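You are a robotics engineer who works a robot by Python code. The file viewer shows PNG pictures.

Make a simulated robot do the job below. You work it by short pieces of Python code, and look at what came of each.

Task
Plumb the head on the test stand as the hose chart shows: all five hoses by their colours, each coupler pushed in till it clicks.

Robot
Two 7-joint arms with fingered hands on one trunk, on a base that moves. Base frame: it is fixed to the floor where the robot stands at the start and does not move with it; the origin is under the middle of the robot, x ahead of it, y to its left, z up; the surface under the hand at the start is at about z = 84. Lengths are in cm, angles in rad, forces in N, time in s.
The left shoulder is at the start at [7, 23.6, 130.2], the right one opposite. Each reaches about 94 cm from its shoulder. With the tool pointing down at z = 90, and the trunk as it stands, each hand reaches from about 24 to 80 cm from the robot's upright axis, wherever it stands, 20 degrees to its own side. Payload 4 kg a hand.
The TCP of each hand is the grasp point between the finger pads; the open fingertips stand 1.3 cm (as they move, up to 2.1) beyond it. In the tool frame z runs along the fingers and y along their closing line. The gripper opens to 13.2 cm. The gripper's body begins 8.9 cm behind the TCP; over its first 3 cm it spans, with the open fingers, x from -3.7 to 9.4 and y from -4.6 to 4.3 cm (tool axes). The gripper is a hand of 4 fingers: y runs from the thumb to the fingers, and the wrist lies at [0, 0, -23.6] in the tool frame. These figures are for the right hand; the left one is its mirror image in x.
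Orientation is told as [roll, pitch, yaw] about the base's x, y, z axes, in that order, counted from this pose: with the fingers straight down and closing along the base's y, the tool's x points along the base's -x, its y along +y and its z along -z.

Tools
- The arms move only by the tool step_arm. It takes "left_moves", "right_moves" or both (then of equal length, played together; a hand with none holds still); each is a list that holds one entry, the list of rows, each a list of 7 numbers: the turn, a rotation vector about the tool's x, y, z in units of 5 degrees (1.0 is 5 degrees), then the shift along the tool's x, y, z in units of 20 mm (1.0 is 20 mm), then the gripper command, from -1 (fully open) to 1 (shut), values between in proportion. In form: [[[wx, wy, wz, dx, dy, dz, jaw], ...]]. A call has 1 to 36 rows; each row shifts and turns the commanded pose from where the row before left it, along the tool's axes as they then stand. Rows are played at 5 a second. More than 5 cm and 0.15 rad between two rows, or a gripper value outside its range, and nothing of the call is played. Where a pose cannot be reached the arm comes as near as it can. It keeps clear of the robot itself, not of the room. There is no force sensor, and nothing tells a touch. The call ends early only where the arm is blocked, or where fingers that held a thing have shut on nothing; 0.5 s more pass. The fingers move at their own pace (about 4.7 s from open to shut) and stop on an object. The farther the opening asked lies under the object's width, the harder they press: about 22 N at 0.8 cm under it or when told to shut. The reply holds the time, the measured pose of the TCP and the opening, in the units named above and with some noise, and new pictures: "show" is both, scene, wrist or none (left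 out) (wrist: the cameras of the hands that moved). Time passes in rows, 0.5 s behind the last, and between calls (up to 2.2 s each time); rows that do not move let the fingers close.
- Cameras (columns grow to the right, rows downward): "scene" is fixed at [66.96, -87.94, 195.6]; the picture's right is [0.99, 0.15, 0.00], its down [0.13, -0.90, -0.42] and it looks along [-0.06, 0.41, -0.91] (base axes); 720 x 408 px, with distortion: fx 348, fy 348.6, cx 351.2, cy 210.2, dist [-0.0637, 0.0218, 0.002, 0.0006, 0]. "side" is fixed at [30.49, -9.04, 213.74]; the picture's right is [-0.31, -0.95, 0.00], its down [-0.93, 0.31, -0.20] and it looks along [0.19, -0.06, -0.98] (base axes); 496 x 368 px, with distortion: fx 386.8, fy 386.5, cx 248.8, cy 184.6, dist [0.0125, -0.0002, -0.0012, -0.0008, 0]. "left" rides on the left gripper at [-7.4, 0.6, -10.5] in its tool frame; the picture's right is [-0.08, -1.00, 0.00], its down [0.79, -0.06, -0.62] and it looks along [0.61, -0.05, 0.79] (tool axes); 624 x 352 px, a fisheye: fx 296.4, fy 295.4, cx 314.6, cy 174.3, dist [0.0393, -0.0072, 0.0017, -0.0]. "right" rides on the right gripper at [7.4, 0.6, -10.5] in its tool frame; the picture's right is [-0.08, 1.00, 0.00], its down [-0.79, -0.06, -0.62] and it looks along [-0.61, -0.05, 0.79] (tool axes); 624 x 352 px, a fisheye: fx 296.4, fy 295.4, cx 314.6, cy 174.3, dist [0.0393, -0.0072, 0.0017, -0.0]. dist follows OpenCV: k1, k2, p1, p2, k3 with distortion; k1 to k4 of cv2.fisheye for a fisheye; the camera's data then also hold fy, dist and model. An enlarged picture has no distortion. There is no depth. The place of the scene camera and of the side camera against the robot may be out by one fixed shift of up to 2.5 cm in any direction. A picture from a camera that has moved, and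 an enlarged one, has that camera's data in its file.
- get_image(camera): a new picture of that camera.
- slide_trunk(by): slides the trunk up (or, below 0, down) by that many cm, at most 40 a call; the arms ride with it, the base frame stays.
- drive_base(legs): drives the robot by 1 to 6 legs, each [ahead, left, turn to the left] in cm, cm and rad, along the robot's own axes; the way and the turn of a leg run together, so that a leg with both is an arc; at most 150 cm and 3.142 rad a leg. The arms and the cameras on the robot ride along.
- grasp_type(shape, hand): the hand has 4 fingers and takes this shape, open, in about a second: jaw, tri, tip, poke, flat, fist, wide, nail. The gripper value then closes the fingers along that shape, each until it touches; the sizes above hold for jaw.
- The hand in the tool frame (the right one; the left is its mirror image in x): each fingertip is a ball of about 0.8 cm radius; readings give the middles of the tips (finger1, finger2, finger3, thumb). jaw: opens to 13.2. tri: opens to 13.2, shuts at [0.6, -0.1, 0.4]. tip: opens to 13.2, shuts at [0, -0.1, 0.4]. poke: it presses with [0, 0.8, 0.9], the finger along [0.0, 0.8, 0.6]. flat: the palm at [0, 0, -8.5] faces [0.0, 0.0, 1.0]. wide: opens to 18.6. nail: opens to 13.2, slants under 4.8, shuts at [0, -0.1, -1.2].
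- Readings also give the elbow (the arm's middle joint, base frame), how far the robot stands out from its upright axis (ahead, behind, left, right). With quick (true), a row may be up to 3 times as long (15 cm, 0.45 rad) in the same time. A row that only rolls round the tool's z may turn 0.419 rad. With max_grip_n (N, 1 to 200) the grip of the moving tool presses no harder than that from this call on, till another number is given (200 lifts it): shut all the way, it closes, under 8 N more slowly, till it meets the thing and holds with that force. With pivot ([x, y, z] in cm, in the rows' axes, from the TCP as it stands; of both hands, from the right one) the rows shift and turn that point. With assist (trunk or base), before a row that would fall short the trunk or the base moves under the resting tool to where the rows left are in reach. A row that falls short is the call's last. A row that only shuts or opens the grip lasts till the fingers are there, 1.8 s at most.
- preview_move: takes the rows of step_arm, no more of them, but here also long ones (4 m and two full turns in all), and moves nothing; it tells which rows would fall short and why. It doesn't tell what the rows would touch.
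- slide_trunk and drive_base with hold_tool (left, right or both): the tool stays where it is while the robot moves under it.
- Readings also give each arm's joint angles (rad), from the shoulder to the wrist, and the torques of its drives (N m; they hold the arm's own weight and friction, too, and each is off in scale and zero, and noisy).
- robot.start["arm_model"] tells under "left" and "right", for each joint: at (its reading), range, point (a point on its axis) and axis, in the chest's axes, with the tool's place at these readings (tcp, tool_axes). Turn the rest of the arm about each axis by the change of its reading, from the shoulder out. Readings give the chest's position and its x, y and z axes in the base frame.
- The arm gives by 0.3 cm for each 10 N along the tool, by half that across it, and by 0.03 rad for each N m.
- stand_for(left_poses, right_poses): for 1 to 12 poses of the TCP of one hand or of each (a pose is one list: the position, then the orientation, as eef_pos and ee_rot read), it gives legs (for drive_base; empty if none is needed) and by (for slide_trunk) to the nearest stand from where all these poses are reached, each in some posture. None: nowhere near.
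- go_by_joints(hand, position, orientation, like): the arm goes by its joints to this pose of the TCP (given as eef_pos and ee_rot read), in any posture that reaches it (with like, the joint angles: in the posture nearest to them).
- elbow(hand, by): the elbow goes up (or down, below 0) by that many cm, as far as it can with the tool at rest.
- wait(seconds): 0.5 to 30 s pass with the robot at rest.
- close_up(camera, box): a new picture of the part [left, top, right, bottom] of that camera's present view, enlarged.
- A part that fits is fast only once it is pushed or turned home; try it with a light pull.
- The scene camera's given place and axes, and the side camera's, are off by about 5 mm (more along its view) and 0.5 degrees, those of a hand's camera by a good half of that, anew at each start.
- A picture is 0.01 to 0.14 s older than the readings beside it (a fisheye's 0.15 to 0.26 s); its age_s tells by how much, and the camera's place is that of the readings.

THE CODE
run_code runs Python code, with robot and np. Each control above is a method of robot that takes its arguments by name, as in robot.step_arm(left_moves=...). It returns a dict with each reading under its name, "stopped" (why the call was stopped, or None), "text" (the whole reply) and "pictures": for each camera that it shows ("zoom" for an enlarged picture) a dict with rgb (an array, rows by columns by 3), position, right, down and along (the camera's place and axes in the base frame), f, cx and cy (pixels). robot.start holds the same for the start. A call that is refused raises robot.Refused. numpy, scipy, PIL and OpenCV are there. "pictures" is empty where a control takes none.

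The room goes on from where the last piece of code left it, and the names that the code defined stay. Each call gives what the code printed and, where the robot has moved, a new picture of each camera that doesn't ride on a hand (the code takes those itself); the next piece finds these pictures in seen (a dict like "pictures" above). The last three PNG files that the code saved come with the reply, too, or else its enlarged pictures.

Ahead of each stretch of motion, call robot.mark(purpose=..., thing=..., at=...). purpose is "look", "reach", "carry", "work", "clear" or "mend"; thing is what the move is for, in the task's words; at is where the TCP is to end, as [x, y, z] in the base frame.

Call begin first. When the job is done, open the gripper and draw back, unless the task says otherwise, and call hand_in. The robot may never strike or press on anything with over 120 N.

Request:
begin()

```text
The code runs in /workdir/runs/start0.
time: 0.0
left_eef_pos: [48.52, 2.61, 118.45]
left_ee_rot: [0.001, 0.001, 0.001]
left_width: 13.17
left_shape: jaw
left_fingertips: [[-2.28, 7.42, 0.49], [-0.05, 7.38, 0.53], [2.35, 7.44, 0.44], [0.02, -7.58, 0.39]]
left_joint angles: [2.327, 0.216, -1.953, 1.74, -1.246, 0.689, -1.648]
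left_joint torques: [16.18, 2.56, 3.52, -5.7, -0.23, -0.28, -0.29]
left_elbow: [33.05, 28.15, 153.29]
right_eef_pos: [43.09, -36.96, 123.1]
right_ee_rot: [0.0, 0.001, -0.001]
right_width: 13.23
right_shape: jaw
right_fingertips: [[2.31, 7.37, 0.52], [0.0, 7.35, 0.53], [-2.3, 7.35, 0.51], [0.0, -7.54, 0.43]]
right_joint angles: [-0.147, 2.421, 0.361, 1.995, -1.248, 0.796, 0.789]
right_joint torques: [11.82, 8.24, 6.6, -4.42, 0.02, 0.04, -0.02]
right_elbow: [13.91, -45.57, 156.51]
trunk travel left (down, up): [-78.2, 15.8]
robot x, y, heading: [-0.02, -0.34, -0.0]
stands out: [58.5, 28.8, 34.7, 54.2]
chest position: [0.27, -0.16, 130.17]
chest axes: [[1.0, 0.0, -0.003], [0.0, 1.0, 0.0011], [0.003, -0.0011, 1.0]]
at 0 s; pictures: scene, side
```

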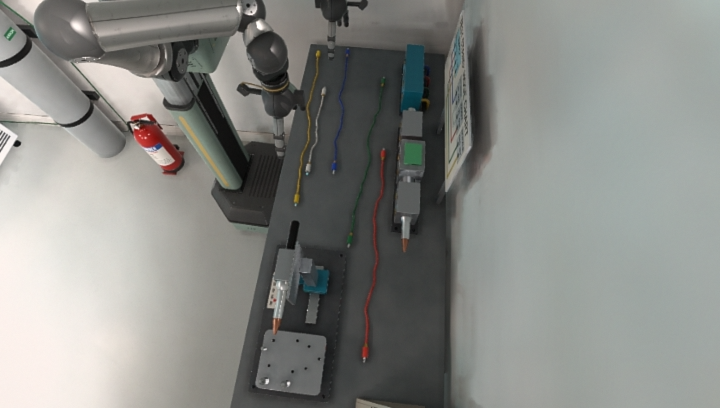

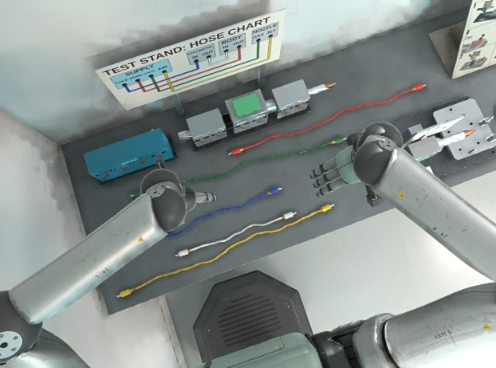

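```python
r=robot.close_up(camera="side", box=[90,0,290,120])
z=r['pictures']['zoom']; print({k:v for k,v in z.items() if k!='rgb'}, z['rgb'].shape)
r=robot.close_up(camera="side", box=[75,110,195,200])
r=robot.close_up(camera="side", box=[170,60,340,170])
print(robot.start.keys())
print(robot.start['arm_model'])
```

```text
{'position': array([ 30.49,  -9.04, 213.74]), 'right': array([-0.3124, -0.95  ,  0.    ]), 'down': array([-0.9302,  0.3059, -0.2031]), 'along': array([ 0.193 , -0.0635, -0.9791]), 'f': 962.5, 'cx': 393.5, 'cy': 459.4, 'age_s': 0.027} (369, 496, 3)
dict_keys(['stopped', 'text', 'time', 'left_eef_pos', 'left_ee_rot', 'left_width', 'left_shape', 'left_fingertips', 'left_joint angles', 'left_joint torques', 'left_elbow', 'right_eef_pos', 'right_ee_rot', 'right_width', 'right_shape', 'right_fingertips', 'right_joint angles', 'right_joint torques', 'right_elbow', 'trunk travel left (down, up)', 'robot x, y, heading', 'stands out', 'chest position', 'chest axes', 'pictures', 'arm_model'])
{'left': {'at': [2.32617, 0.21642, -1.95285, 1.73957, -1.24634, 0.68923, -1.64759], 'range': [[-1.15192, 2.96706], [-0.40143, 2.56563], [-2.56563, 2.56563], [0.03491, 2.51327], [-1.46608, 1.46608], [-2.00713, 2.00713], [-3.00197, 3.00197]], 'point': [[6.61, 16.38, 0.03], [6.61, 23.7, 0.02], [14.0, 25.95, 7.02], [32.5, 28.34, 22.93], [42.64, 2.48, 18.11], [47.65, 2.86, 12.08], [47.68, 2.85, 6.58]], 'axis': [[0.0, -1.0, 0.0011], [-0.6878, 0.0008, 0.7259], [-0.709, -0.2155, -0.6715], [0.58, 0.3634, -0.7291], [-0.7663, -0.0601, -0.6397], [-0.0769, 0.997, -0.0016], [-0.005, 0.0012, 1.0]], 'slides': [False, False, False, False, False, False, False], 'tcp': [47.77, 2.83, -11.55], 'tool_axes': [[-1.0, -0.0001, -0.005], [-0.0001, 1.0, -0.0012], [0.005, -0.0012, -1.0]]}, 'right': {'at':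 [-0.14678, 2.42112, 0.36163, 1.99456, -1.24756, 0.79622, 0.78924], 'range': [[-1.15192, 2.96706], [-0.40143, 2.56563], [-2.56563, 2.56563], [0.03491, 2.51327], [-1.46608, 1.46608], [-2.00713, 2.00713], [-3.00197, 3.00197]], 'point': [[6.61, -16.08, 0.07], [6.61, -23.4, 0.07], [7.73, -30.27, 7.83], [13.36, -45.45, 26.24], [38.16, -32.61, 22.38], [42.18, -36.57, 16.92], [42.21, -36.58, 11.42]], 'axis': [[0.0, -1.0, 0.0011], [-0.9897, 0.0002, 0.1434], [0.1077, -0.6589, 0.7445], [-0.2616, 0.7037, 0.6606], [0.4926, -0.4912, 0.7183], [0.7039, 0.7103, 0.003], [0.0058, -0.0015, -1.0]], 'slides': [False, False, False, False, False, False, False], 'tcp': [42.32, -36.6, -6.71], 'tool_axes': [[-1.0, -0.0007, -0.0058], [-0.0007, 1.0, -0.0015], [0.0058, -0.0015, -1.0]]}}
at 0 s; pictures: 002_zoom.png, 003_zoom.png, 004_zoom.png
```

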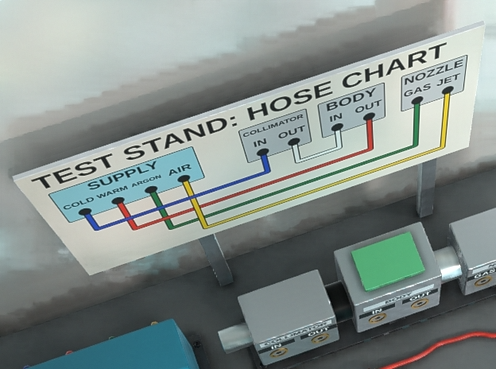

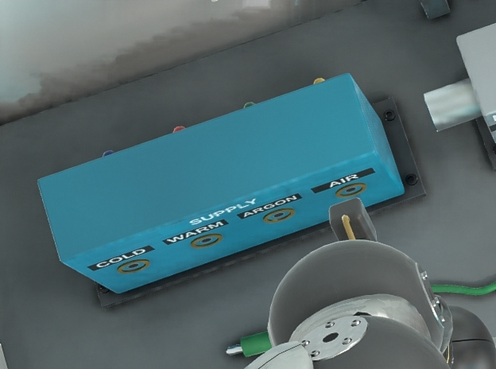

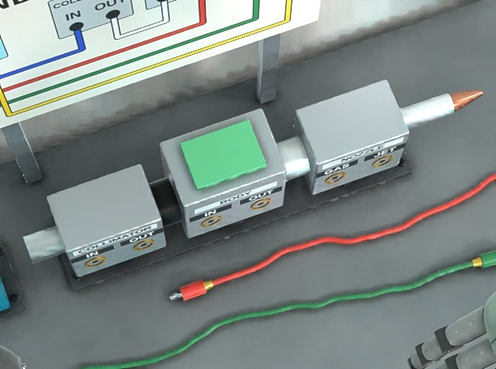

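```python
from PIL import Image
import cv2
def save(p,name,scale=1):
    im=Image.fromarray(p['rgb'] if isinstance(p,dict) else p)
    if scale!=1: im=im.resize((int(im.width*scale),int(im.height*scale)),Image.LANCZOS)
    im.save(name)
def meta(p): return {k:v for k,v in p.items() if k!='rgb'}
z=robot.close_up(camera="side", box=[105,15,285,105])['pictures']['zoom']; save(z,'a.png',2)
L0=robot.get_image(camera='left')['pictures']['left']; print(meta(L0)); save(L0,'l.png',2)
R0=robot.get_image(camera='right')['pictures']['right']; print(meta(R0)); save(R0,'r.png',2)
print(meta(robot.start['pictures']['scene']))
```

```text
{'position': array([ 55.84,   3.15, 128.98]), 'right': array([ 7.620e-02, -9.971e-01, -8.000e-04]), 'down': array([-0.7839, -0.0603,  0.6179]), 'along': array([-0.6162, -0.0465, -0.7863]), 'f': 296.4, 'cx': 314.6, 'cy': 174.3, 'fy': 295.4, 'dist': array([ 0.0393, -0.0072,  0.0017, -0.    ]), 'model': 'fisheye', 'age_s': 0.211}
{'position': array([ 35.7 , -36.35, 133.74]), 'right': array([0.0773, 0.997 , 0.    ]), 'down': array([ 0.7856, -0.0609,  0.6157]), 'along': array([ 0.6138, -0.0476, -0.788 ]), 'f': 296.4, 'cx': 314.6, 'cy': 174.3, 'fy': 295.4, 'dist': array([ 0.0393, -0.0072,  0.0017, -0.    ]), 'model': 'fisheye', 'age_s': 0.227}
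{'position': array([ 66.96, -87.94, 195.6 ]), 'right': array([0.989 , 0.1479, 0.    ]), 'down': array([ 0.1345, -0.8997, -0.4153]), 'along': array([-0.0614,  0.4108, -0.9097]), 'f': 348.0, 'cx': 351.2, 'cy': 210.2, 'fy': 348.6, 'dist': array([-0.0637,  0.0218,  0.002 ,  0.0006,  0.    ]), 'model': 'radial', 'age_s': 0.04}
at 0 s; pictures: a.png, l.png, r.png
```

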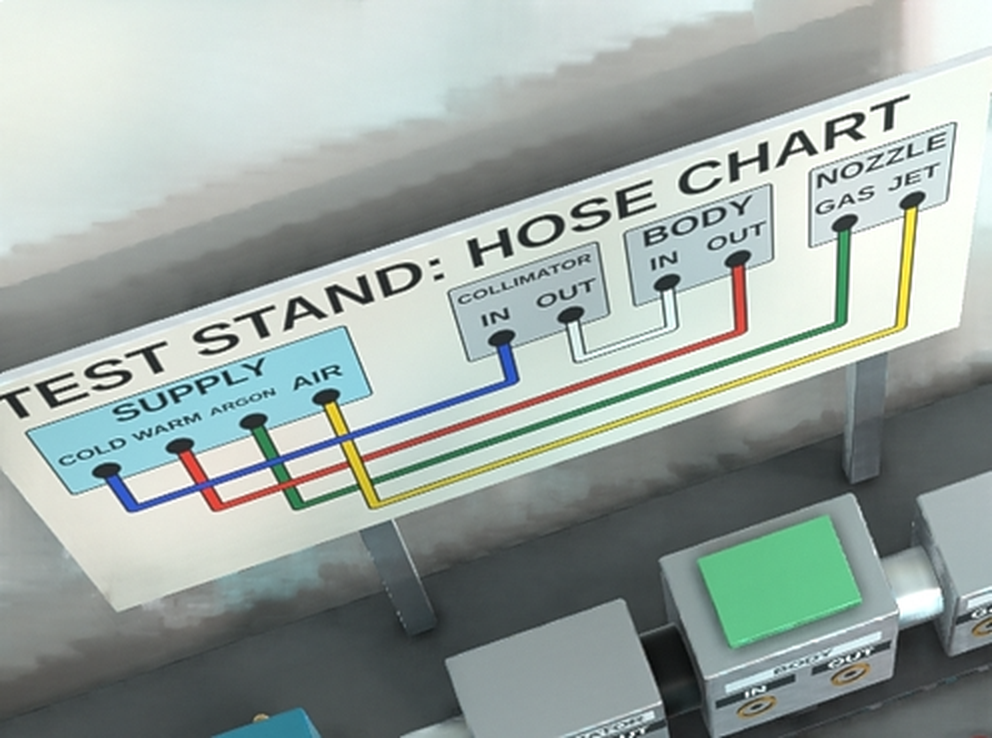

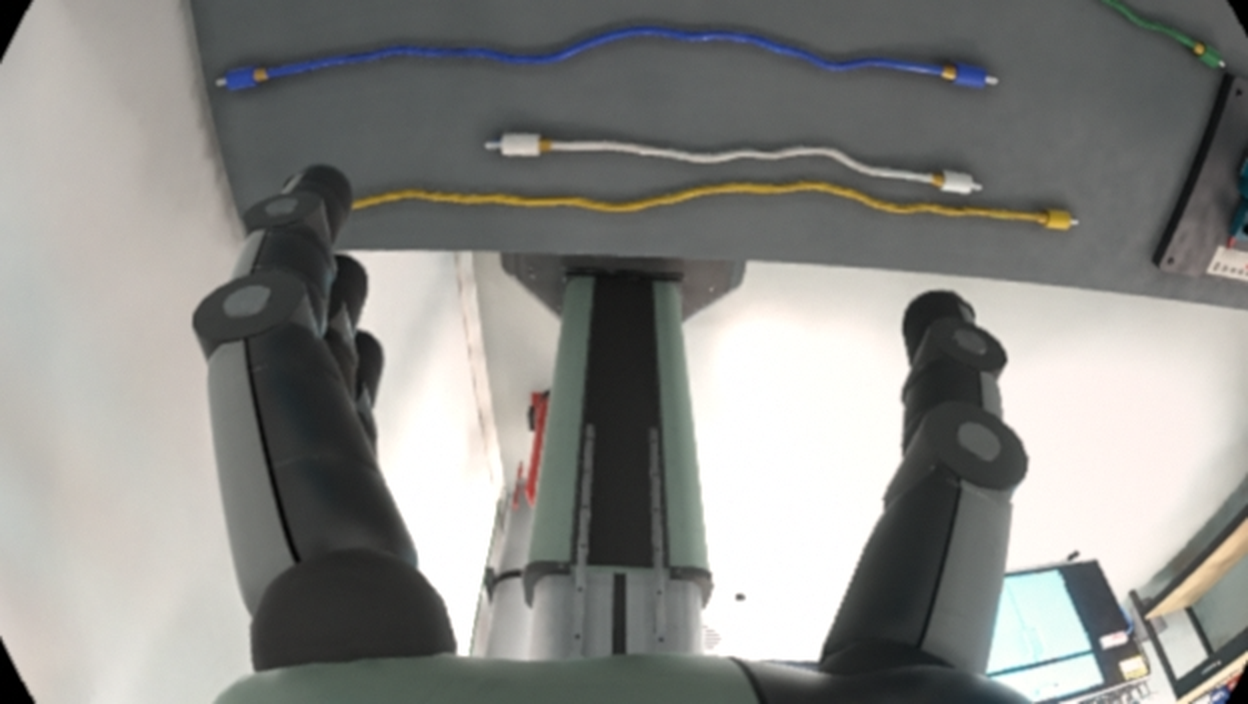

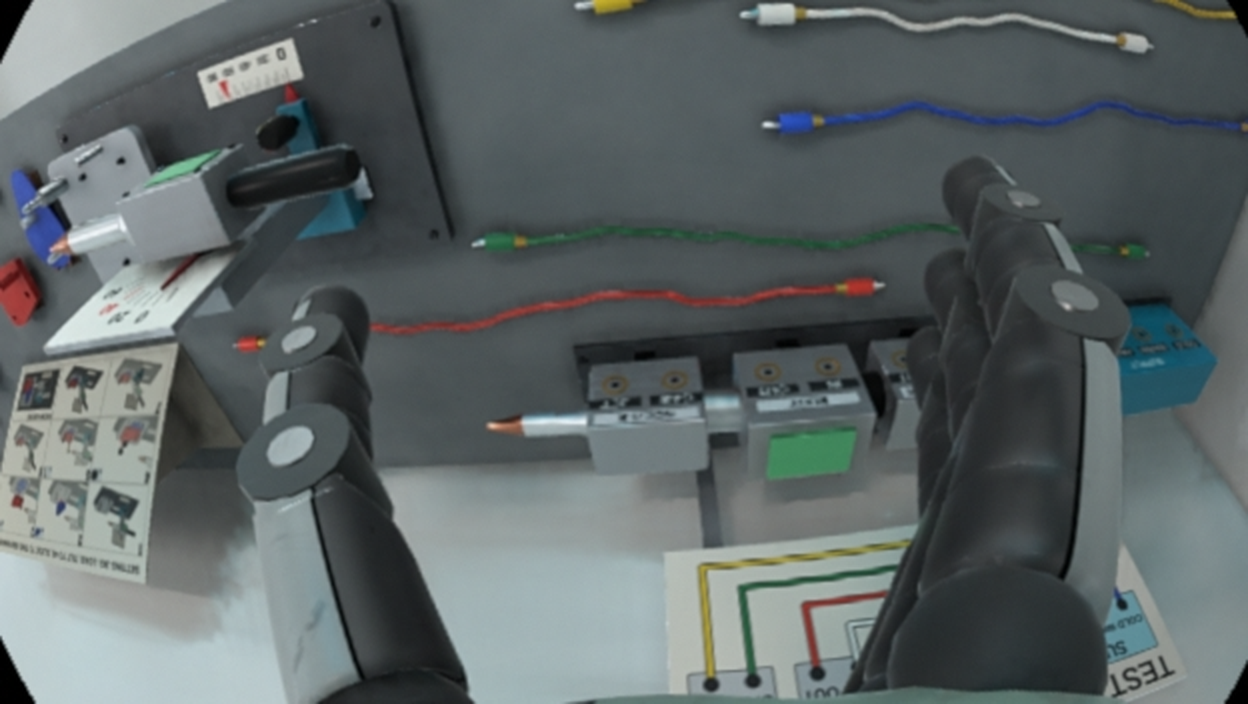

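```python
from scipy.spatial.transform import Rotation as Rot
def ray(p,u,v):
    f=p['f']; fy=p.get('fy',f); 
    K=np.array([[f,0,p['cx']],[0,fy,p['cy']],[0,0,1.]])
    m=p.get('model')
    pt=np.array([[[u,v]]],float)
    if m=='fisheye': x,y=cv2.fisheye.undistortPoints(pt,K,np.array(p['dist'],float))[0,0]
    elif m=='radial': x,y=cv2.undistortPoints(pt,K,np.array(p['dist'],float))[0,0]
    else: x,y=(u-p['cx'])/f,(v-p['cy'])/fy
    d=x*np.array(p['right'])+y*np.array(p['down'])+np.array(p['along'])
    return np.array(p['position'],float), d/np.linalg.norm(d)
def proj(p,P):
    P=np.atleast_2d(np.array(P,float))-np.array(p['position'])
    c=np.stack([P@np.array(p['right']),P@np.array(p['down']),P@np.array(p['along'])],1)
    f=p['f']; fy=p.get('fy',f)
    K=np.array([[f,0,p['cx']],[0,fy,p['cy']],[0,0,1.]])
    m=p.get('model')
    if m=='fisheye': uv=cv2.fisheye.projectPoints(c[:,None,:],np.zeros(3),np.zeros(3),K,np.array(p['dist'],float))[0][:,0]
    elif m=='radial': uv=cv2.projectPoints(c,np.zeros(3),np.zeros(3),K,np.array(p['dist'],float))[0][:,0]
    else: uv=np.stack([f*c[:,0]/c[:,2]+p['cx'],fy*c[:,1]/c[:,2]+p['cy']],1)
    return uv
def onplane(p,u,v,val,ax=2):
    o,d=ray(p,u,v); return o+d*(val-o[ax])/d[ax]
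def tri(*obs):
    A=np.zeros((3,3));b=np.zeros(3);rs=[]
    for p,u,v in obs:
        o,d=ray(p,u,v); M=np.eye(3)-np.outer(d,d); A+=M;b+=M@o; rs.append((o,M))
    X=np.linalg.solve(A,b)
    return X,[round(float(np.linalg.norm(M@(X-o))),2) for o,M in rs]
def zoom(cam,box,name=None,scale=2):
    z=robot.close_up(camera=cam,box=[int(round(b)) for b in box])['pictures']['zoom']
    if name: save(z,name,scale)
    return z
np.set_printoptions(precision=3,suppress=True)
SC=robot.start['pictures']['scene']; SD=robot.start['pictures']['side']
zr1=zoom('right',[275,150,455,250],'a.png'); print(meta(zr1),zr1['rgb'].shape)
zr2=zoom('right',[520,110,624,215],'b.png'); print(meta(zr2))
zr3=zoom('right',[360,0,464,70],'c.png'); print(meta(zr3))
```

```text
{'position': array([ 35.7 , -36.35, 133.74]), 'right': array([0.077, 0.997, 0.   ]), 'down': array([ 0.786, -0.061,  0.616]), 'along': array([ 0.614, -0.048, -0.788]), 'f': 951.4, 'cx': 130.3, 'cy': 220.4, 'age_s': 0.227} (624, 624, 3)
{'position': array([ 35.7 , -36.35, 133.74]), 'right': array([0.077, 0.997, 0.   ]), 'down': array([ 0.786, -0.061,  0.616]), 'along': array([ 0.614, -0.048, -0.788]), 'f': 763.2, 'cx': -619.4, 'cy': 360.6, 'age_s': 0.227}
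{'position': array([ 35.7 , -36.35, 133.74]), 'right': array([0.077, 0.997, 0.   ]), 'down': array([ 0.786, -0.061,  0.616]), 'along': array([ 0.614, -0.048, -0.788]), 'f': 1364.0, 'cx': -219.0, 'cy': 1056.8, 'age_s': 0.227}
at 0 s; pictures: a.png, b.png, c.png
```

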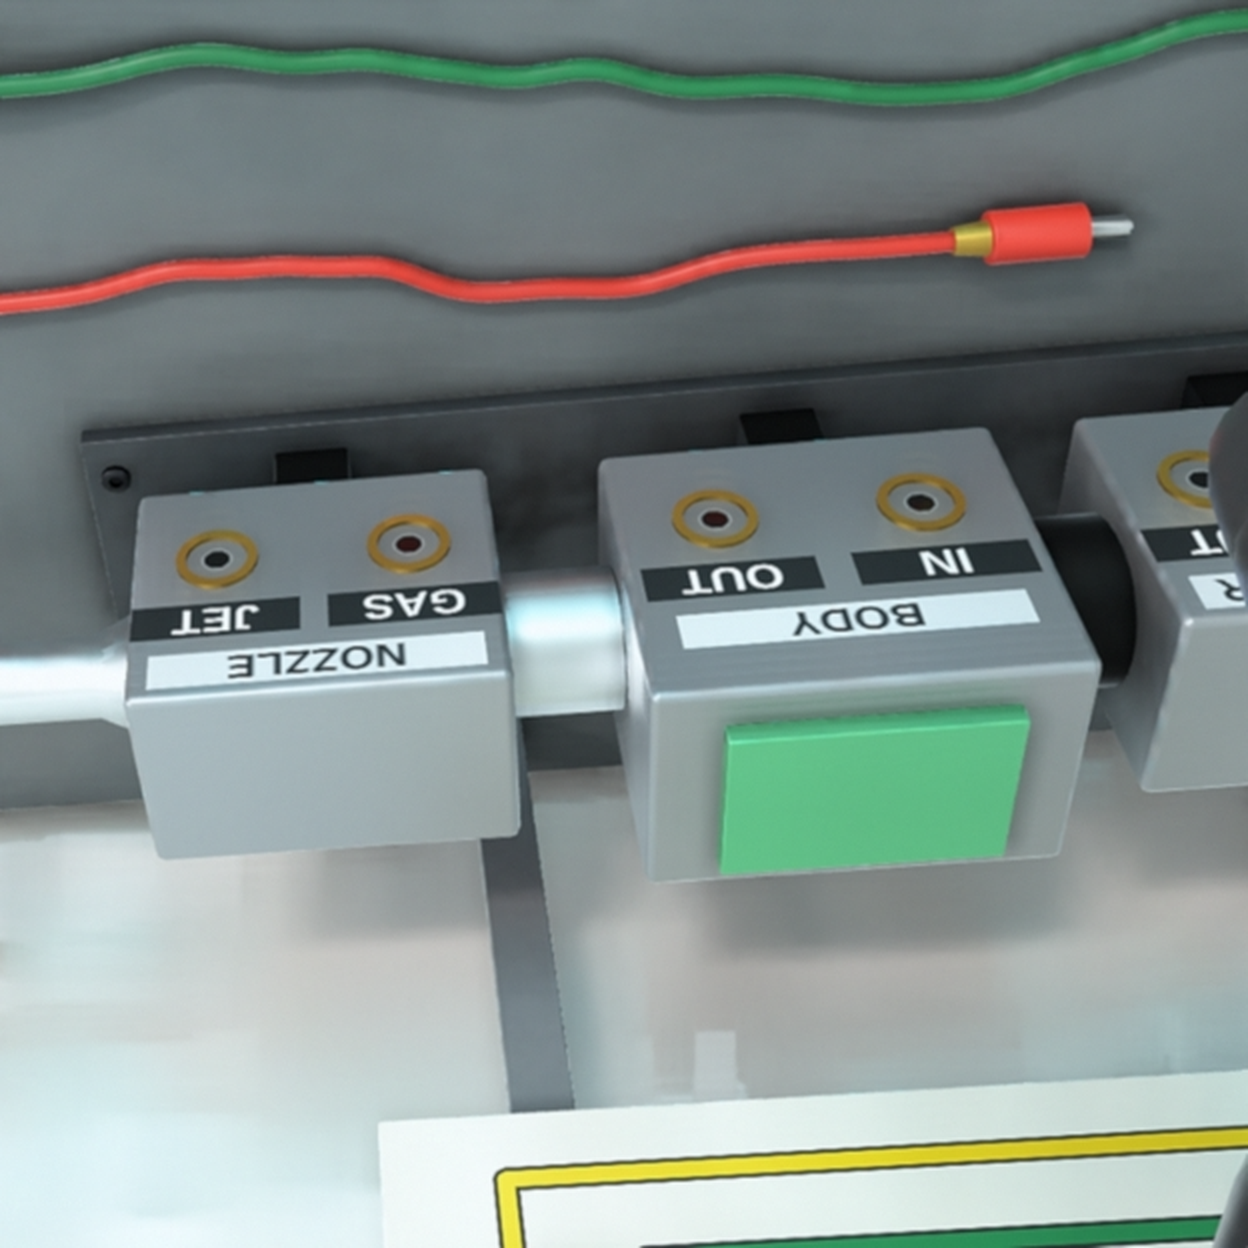

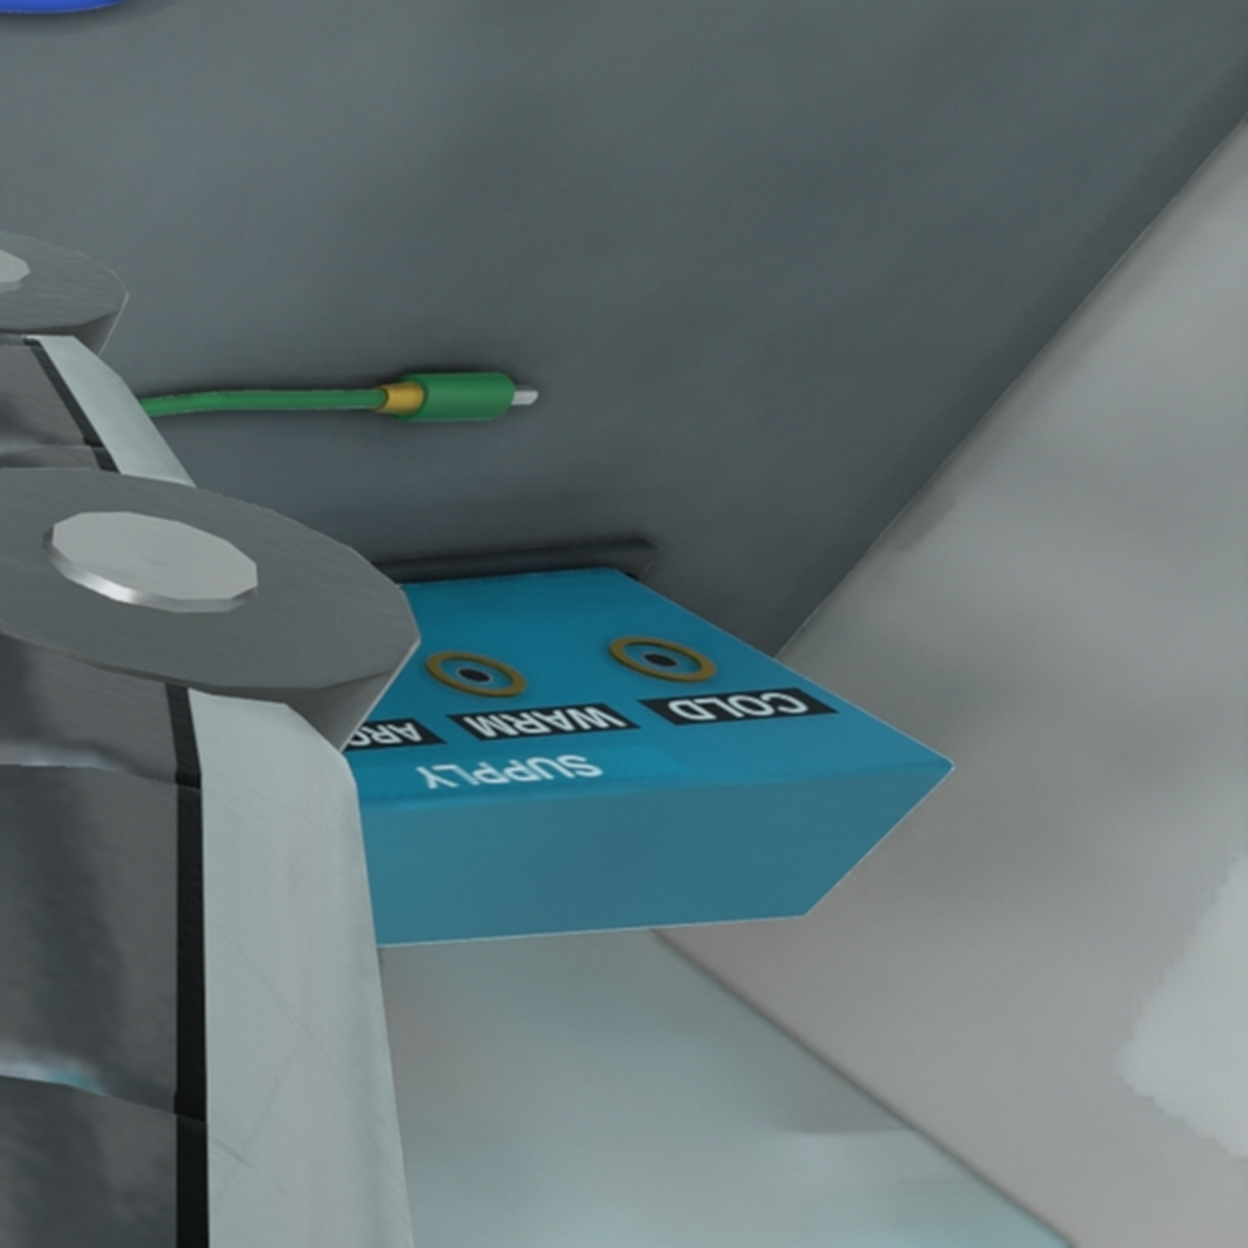

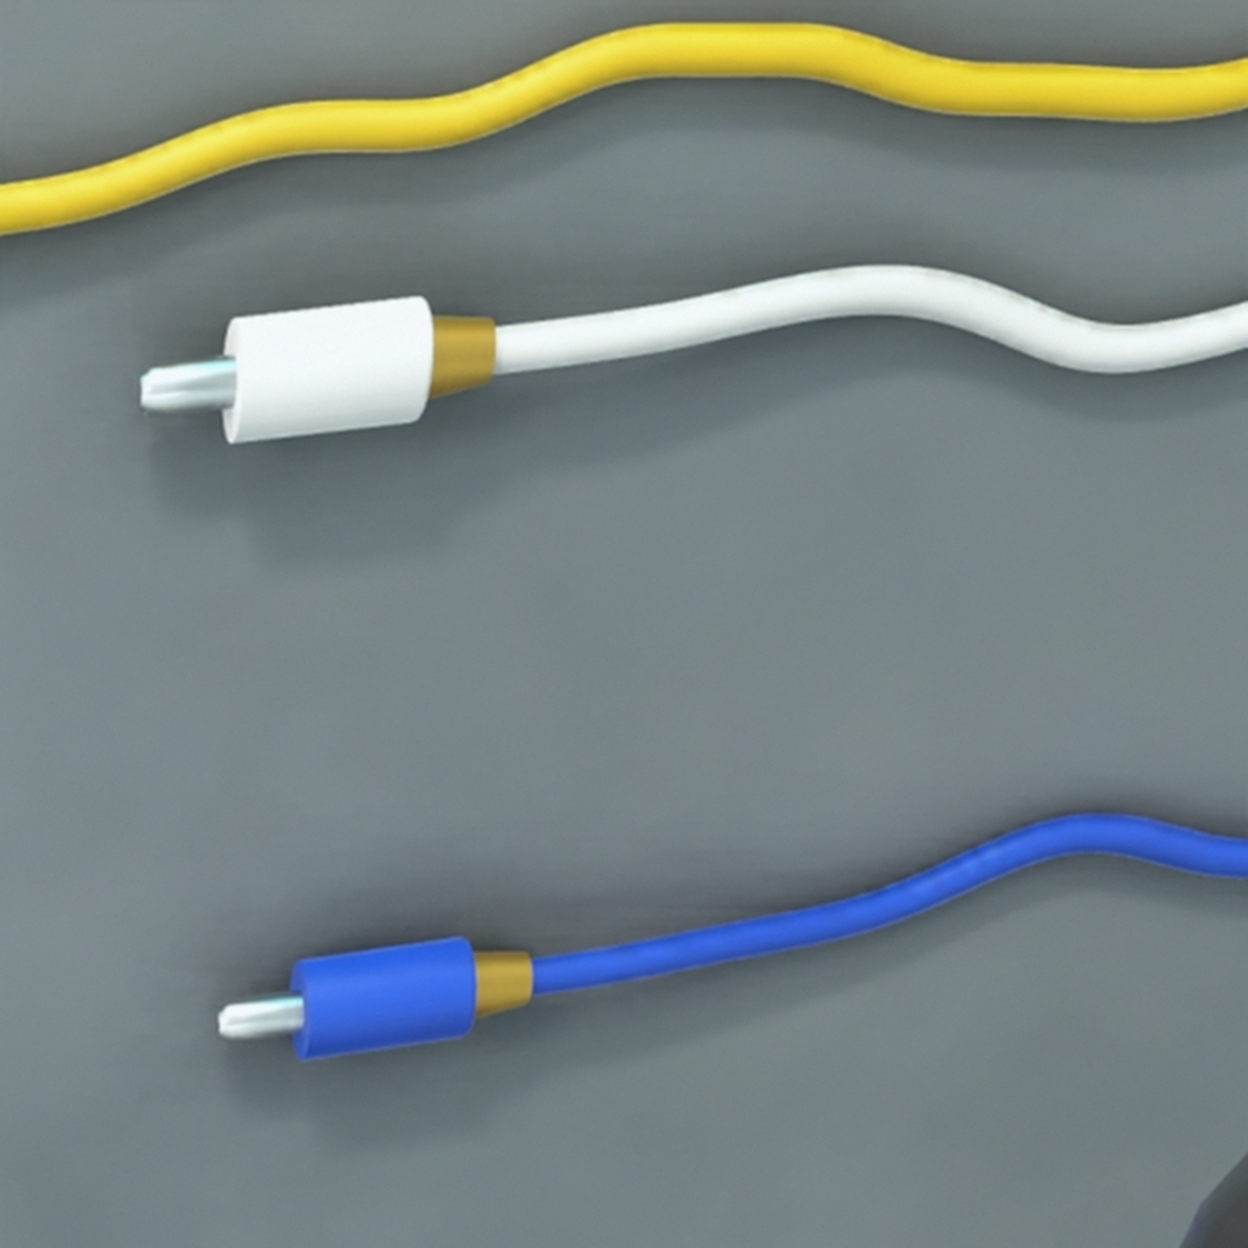

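```python
zs1=zoom('side',[180,75,320,160],'a.png'); print(meta(zs1),zs1['rgb'].shape)
zs2=zoom('side',[75,120,190,205],'b.png'); print(meta(zs2))
zs3=zoom('side',[250,120,360,230],'c.png'); print(meta(zs3))
```

```text
{'position': array([ 30.49,  -9.04, 213.74]), 'right': array([-0.312, -0.95 ,  0.   ]), 'down': array([-0.93 ,  0.306, -0.203]), 'along': array([ 0.193, -0.064, -0.979]), 'f': 1371.7, 'cx': 243.5, 'cy': 422.0, 'age_s': 0.027} (369, 496, 3)
{'position': array([ 30.49,  -9.04, 213.74]), 'right': array([-0.312, -0.95 ,  0.   ]), 'down': array([-0.93 ,  0.306, -0.203]), 'along': array([ 0.193, -0.064, -0.979]), 'f': 1676.0, 'cx': 750.4, 'cy': 279.9, 'age_s': 0.027}
{'position': array([ 30.49,  -9.04, 213.74]), 'right': array([-0.312, -0.95 ,  0.   ]), 'down': array([-0.93 ,  0.306, -0.203]), 'along': array([ 0.193, -0.064, -0.979]), 'f': 1296.8, 'cx': 59.5, 'cy': 216.3, 'age_s': 0.027}
at 0 s; pictures: a.png, b.png, c.png
```

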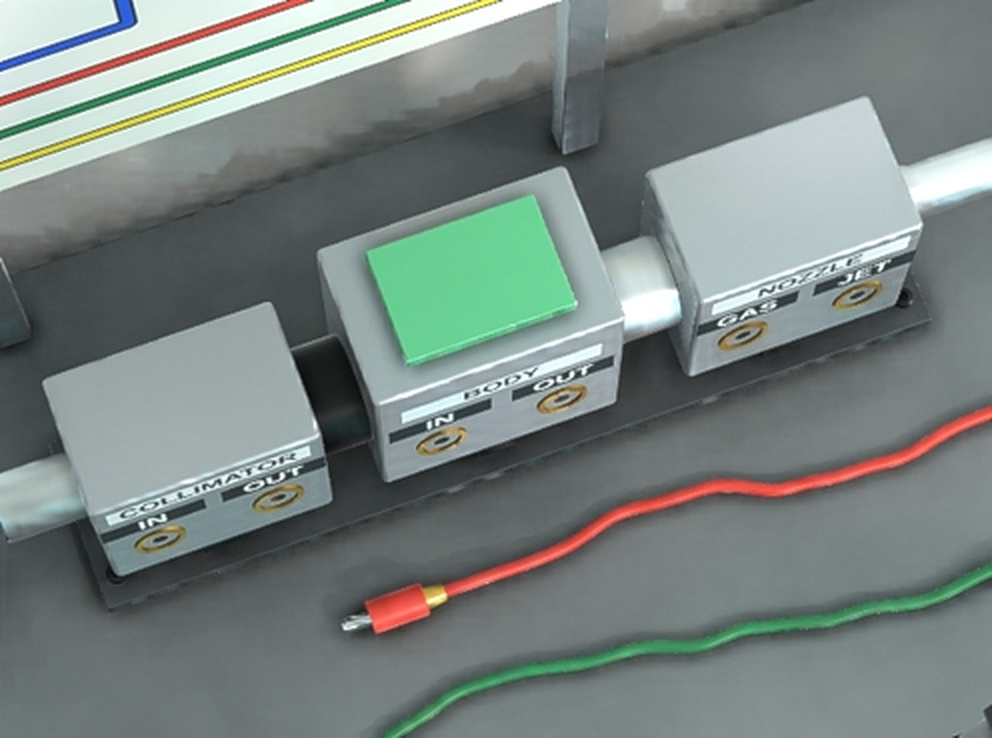

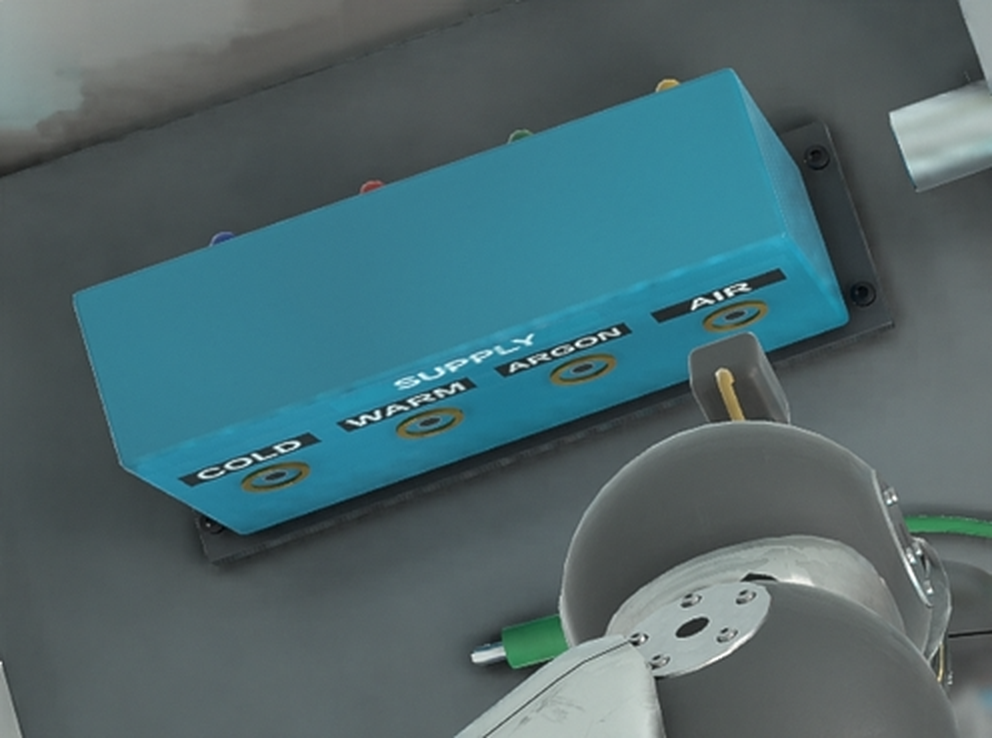

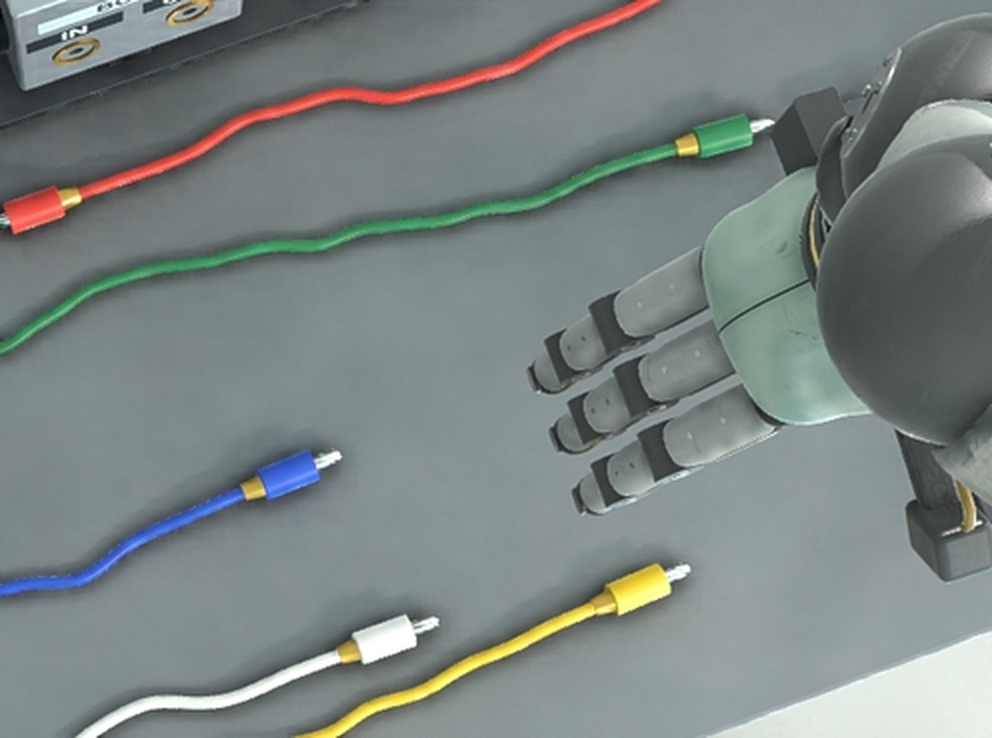

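```python
zc1=zoom('scene',[290,35,450,125],'a.png'); print(meta(zc1),zc1['rgb'].shape)
zc2=zoom('scene',[280,125,440,215],'b.png'); print(meta(zc2))
zc3=zoom('scene',[250,200,450,380],'c.png'); print(meta(zc3))
```

```text
{'position': array([ 66.96, -87.94, 195.6 ]), 'right': array([0.989, 0.148, 0.   ]), 'down': array([ 0.135, -0.9  , -0.415]), 'along': array([-0.061,  0.411, -0.91 ]), 'f': 1532.4, 'cx': 275.4, 'cy': 787.8, 'age_s': 0.04} (411, 720, 3)
{'position': array([ 66.96, -87.94, 195.6 ]), 'right': array([0.989, 0.148, 0.   ]), 'down': array([ 0.135, -0.9  , -0.415]), 'along': array([-0.061,  0.411, -0.91 ]), 'f': 1553.9, 'cx': 320.2, 'cy': 386.6, 'age_s': 0.04}
{'position': array([ 66.96, -87.94, 195.6 ]), 'right': array([0.989, 0.148, 0.   ]), 'down': array([ 0.135, -0.9  , -0.415]), 'along': array([-0.061,  0.411, -0.91 ]), 'f': 784.5, 'cx': 362.9, 'cy': 23.1, 'age_s': 0.04}
at 0 s; pictures: a.png, b.png, c.png
```

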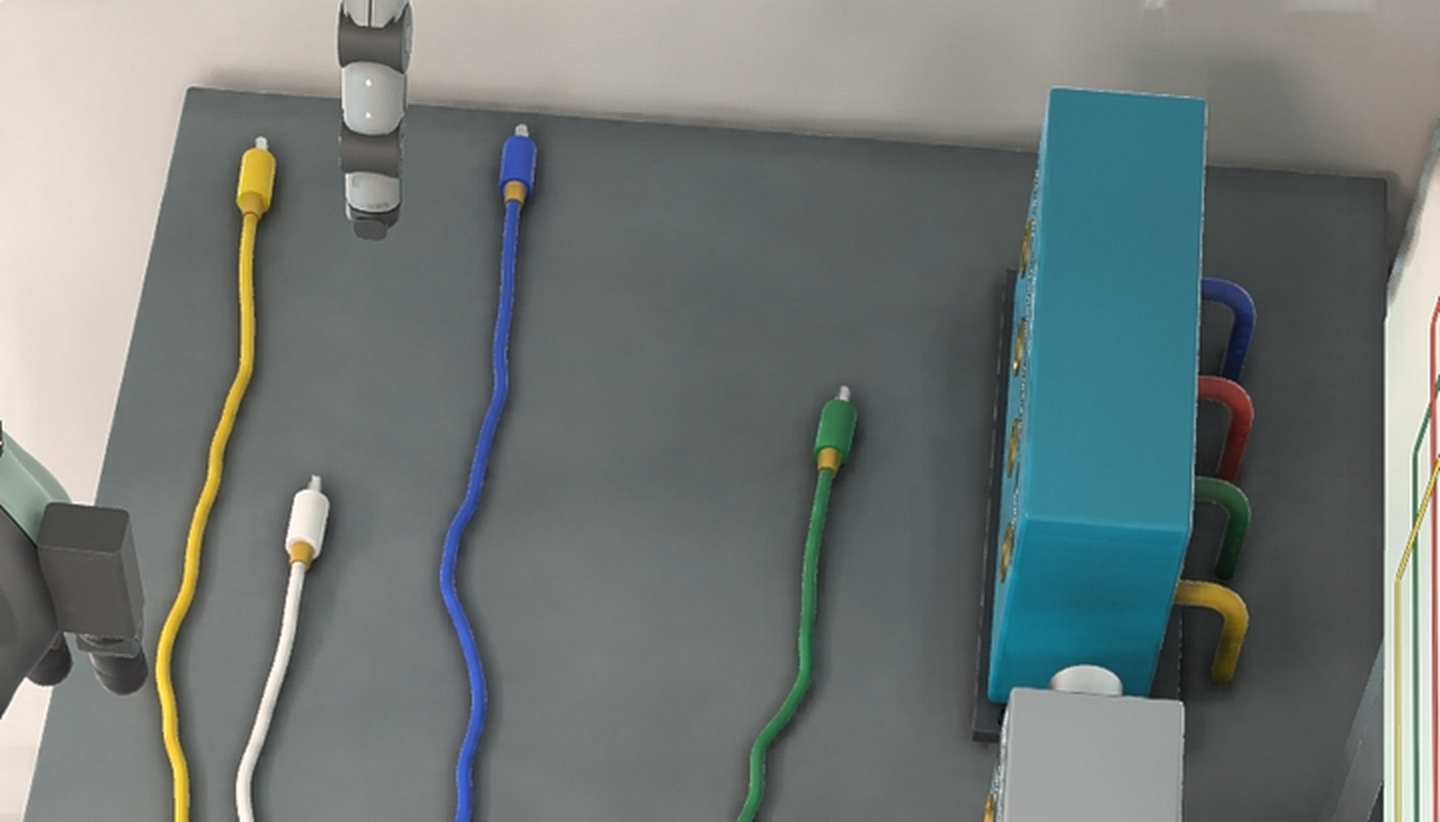

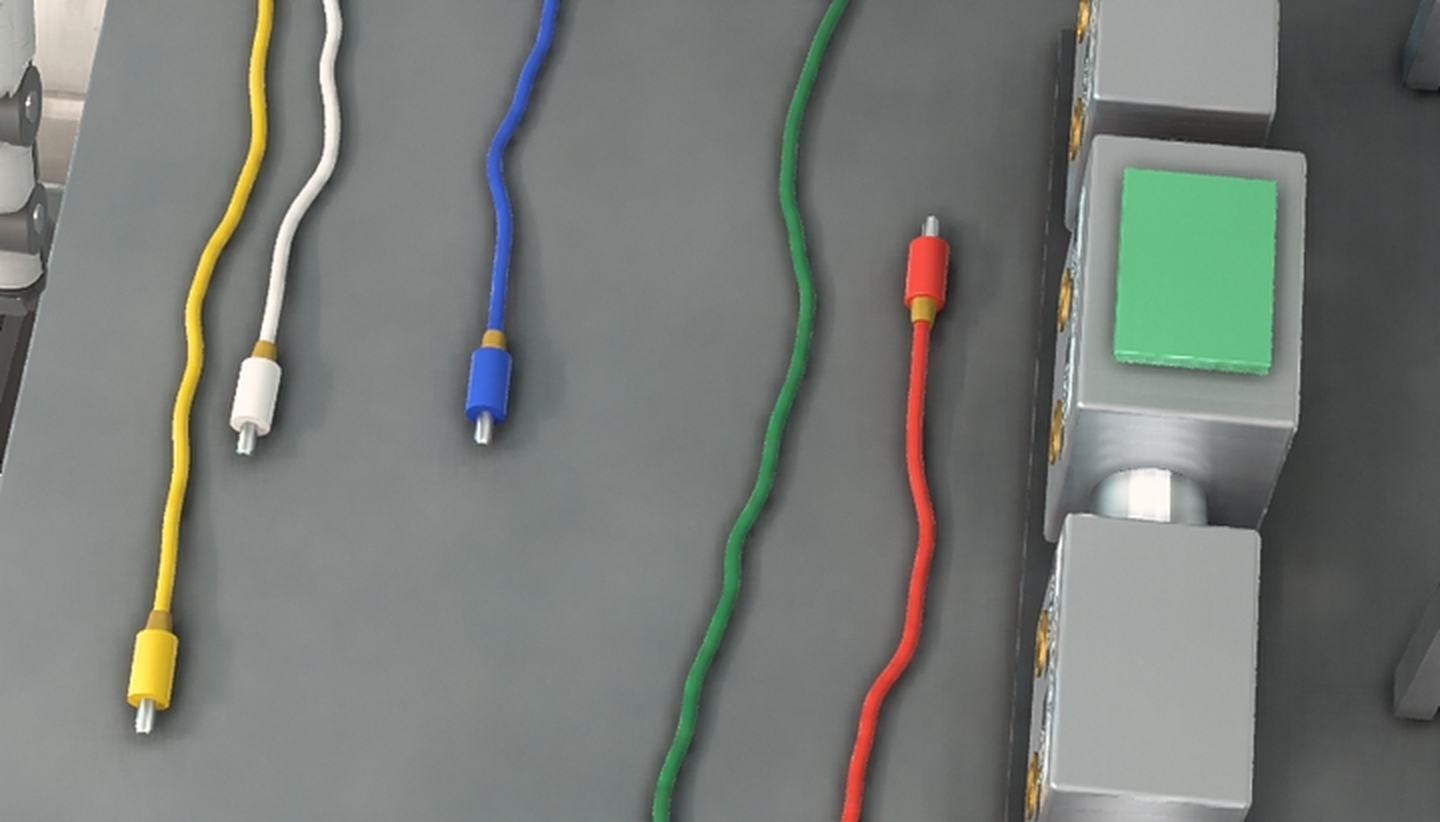

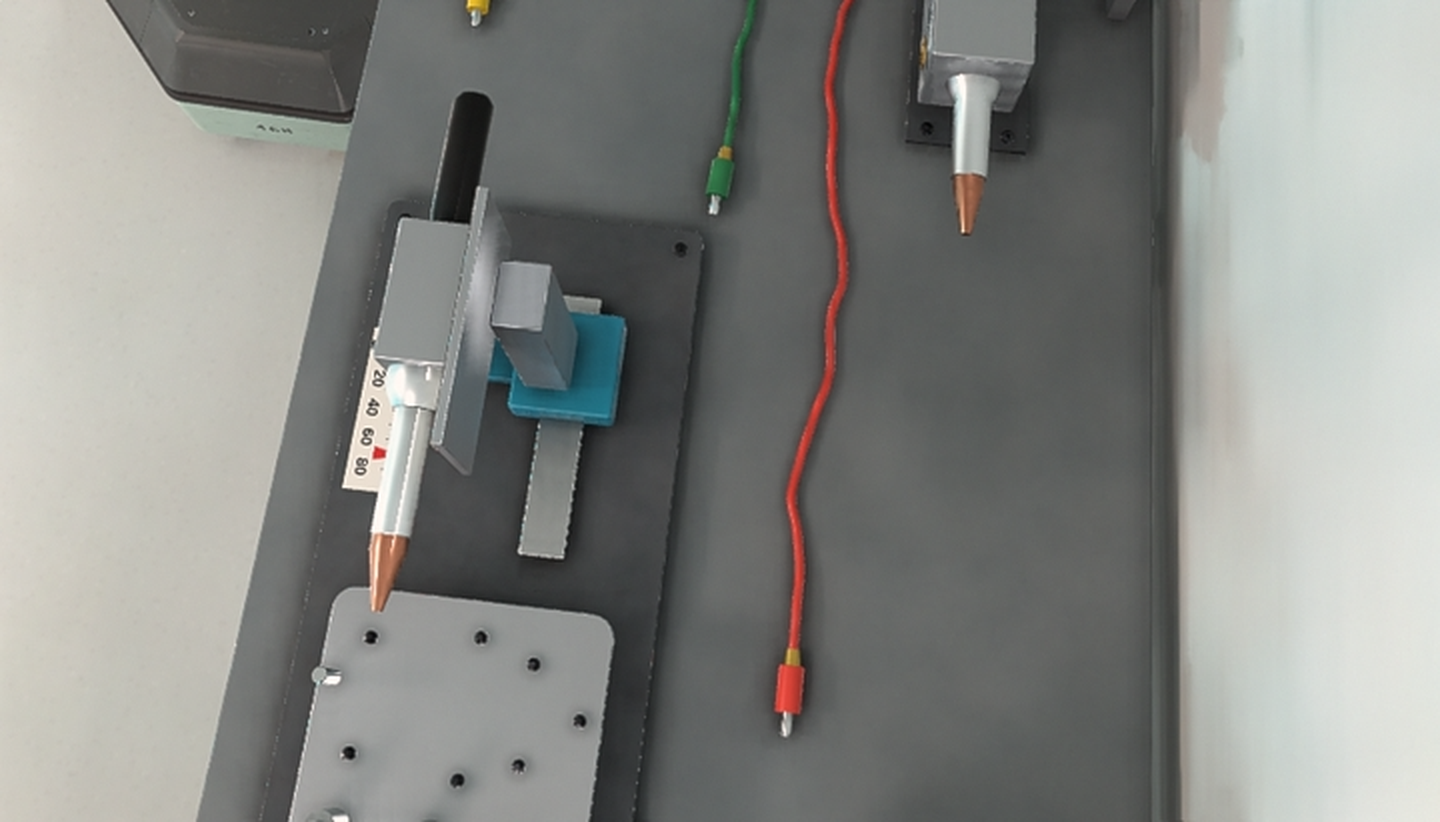

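```python
zl1=zoom('left',[440,10,560,130],'a.png'); print(meta(zl1),zl1['rgb'].shape)
zl2=zoom('left',[95,0,285,120],'b.png'); print(meta(zl2))
zs4=zoom('side',[100,220,220,320],'c.png'); print(meta(zs4))
```

```text
{'position': array([ 55.84,   3.15, 128.98]), 'right': array([ 0.076, -0.997, -0.001]), 'down': array([-0.784, -0.06 ,  0.618]), 'along': array([-0.616, -0.046, -0.786]), 'f': 829.4, 'cx': -373.3, 'cy': 712.9, 'age_s': 0.211} (624, 624, 3)
{'position': array([ 55.84,   3.15, 128.98]), 'right': array([ 0.076, -0.997, -0.001]), 'down': array([-0.784, -0.06 ,  0.618]), 'along': array([-0.616, -0.046, -0.786]), 'f': 673.1, 'cx': 691.8, 'cy': 650.0, 'age_s': 0.211}
{'position': array([ 30.49,  -9.04, 213.74]), 'right': array([-0.312, -0.95 ,  0.   ]), 'down': array([-0.93 ,  0.306, -0.203]), 'along': array([ 0.193, -0.064, -0.979]), 'f': 1426.9, 'cx': 574.6, 'cy': -130.8, 'age_s': 0.027}
at 0 s; pictures: a.png, b.png, c.png
```

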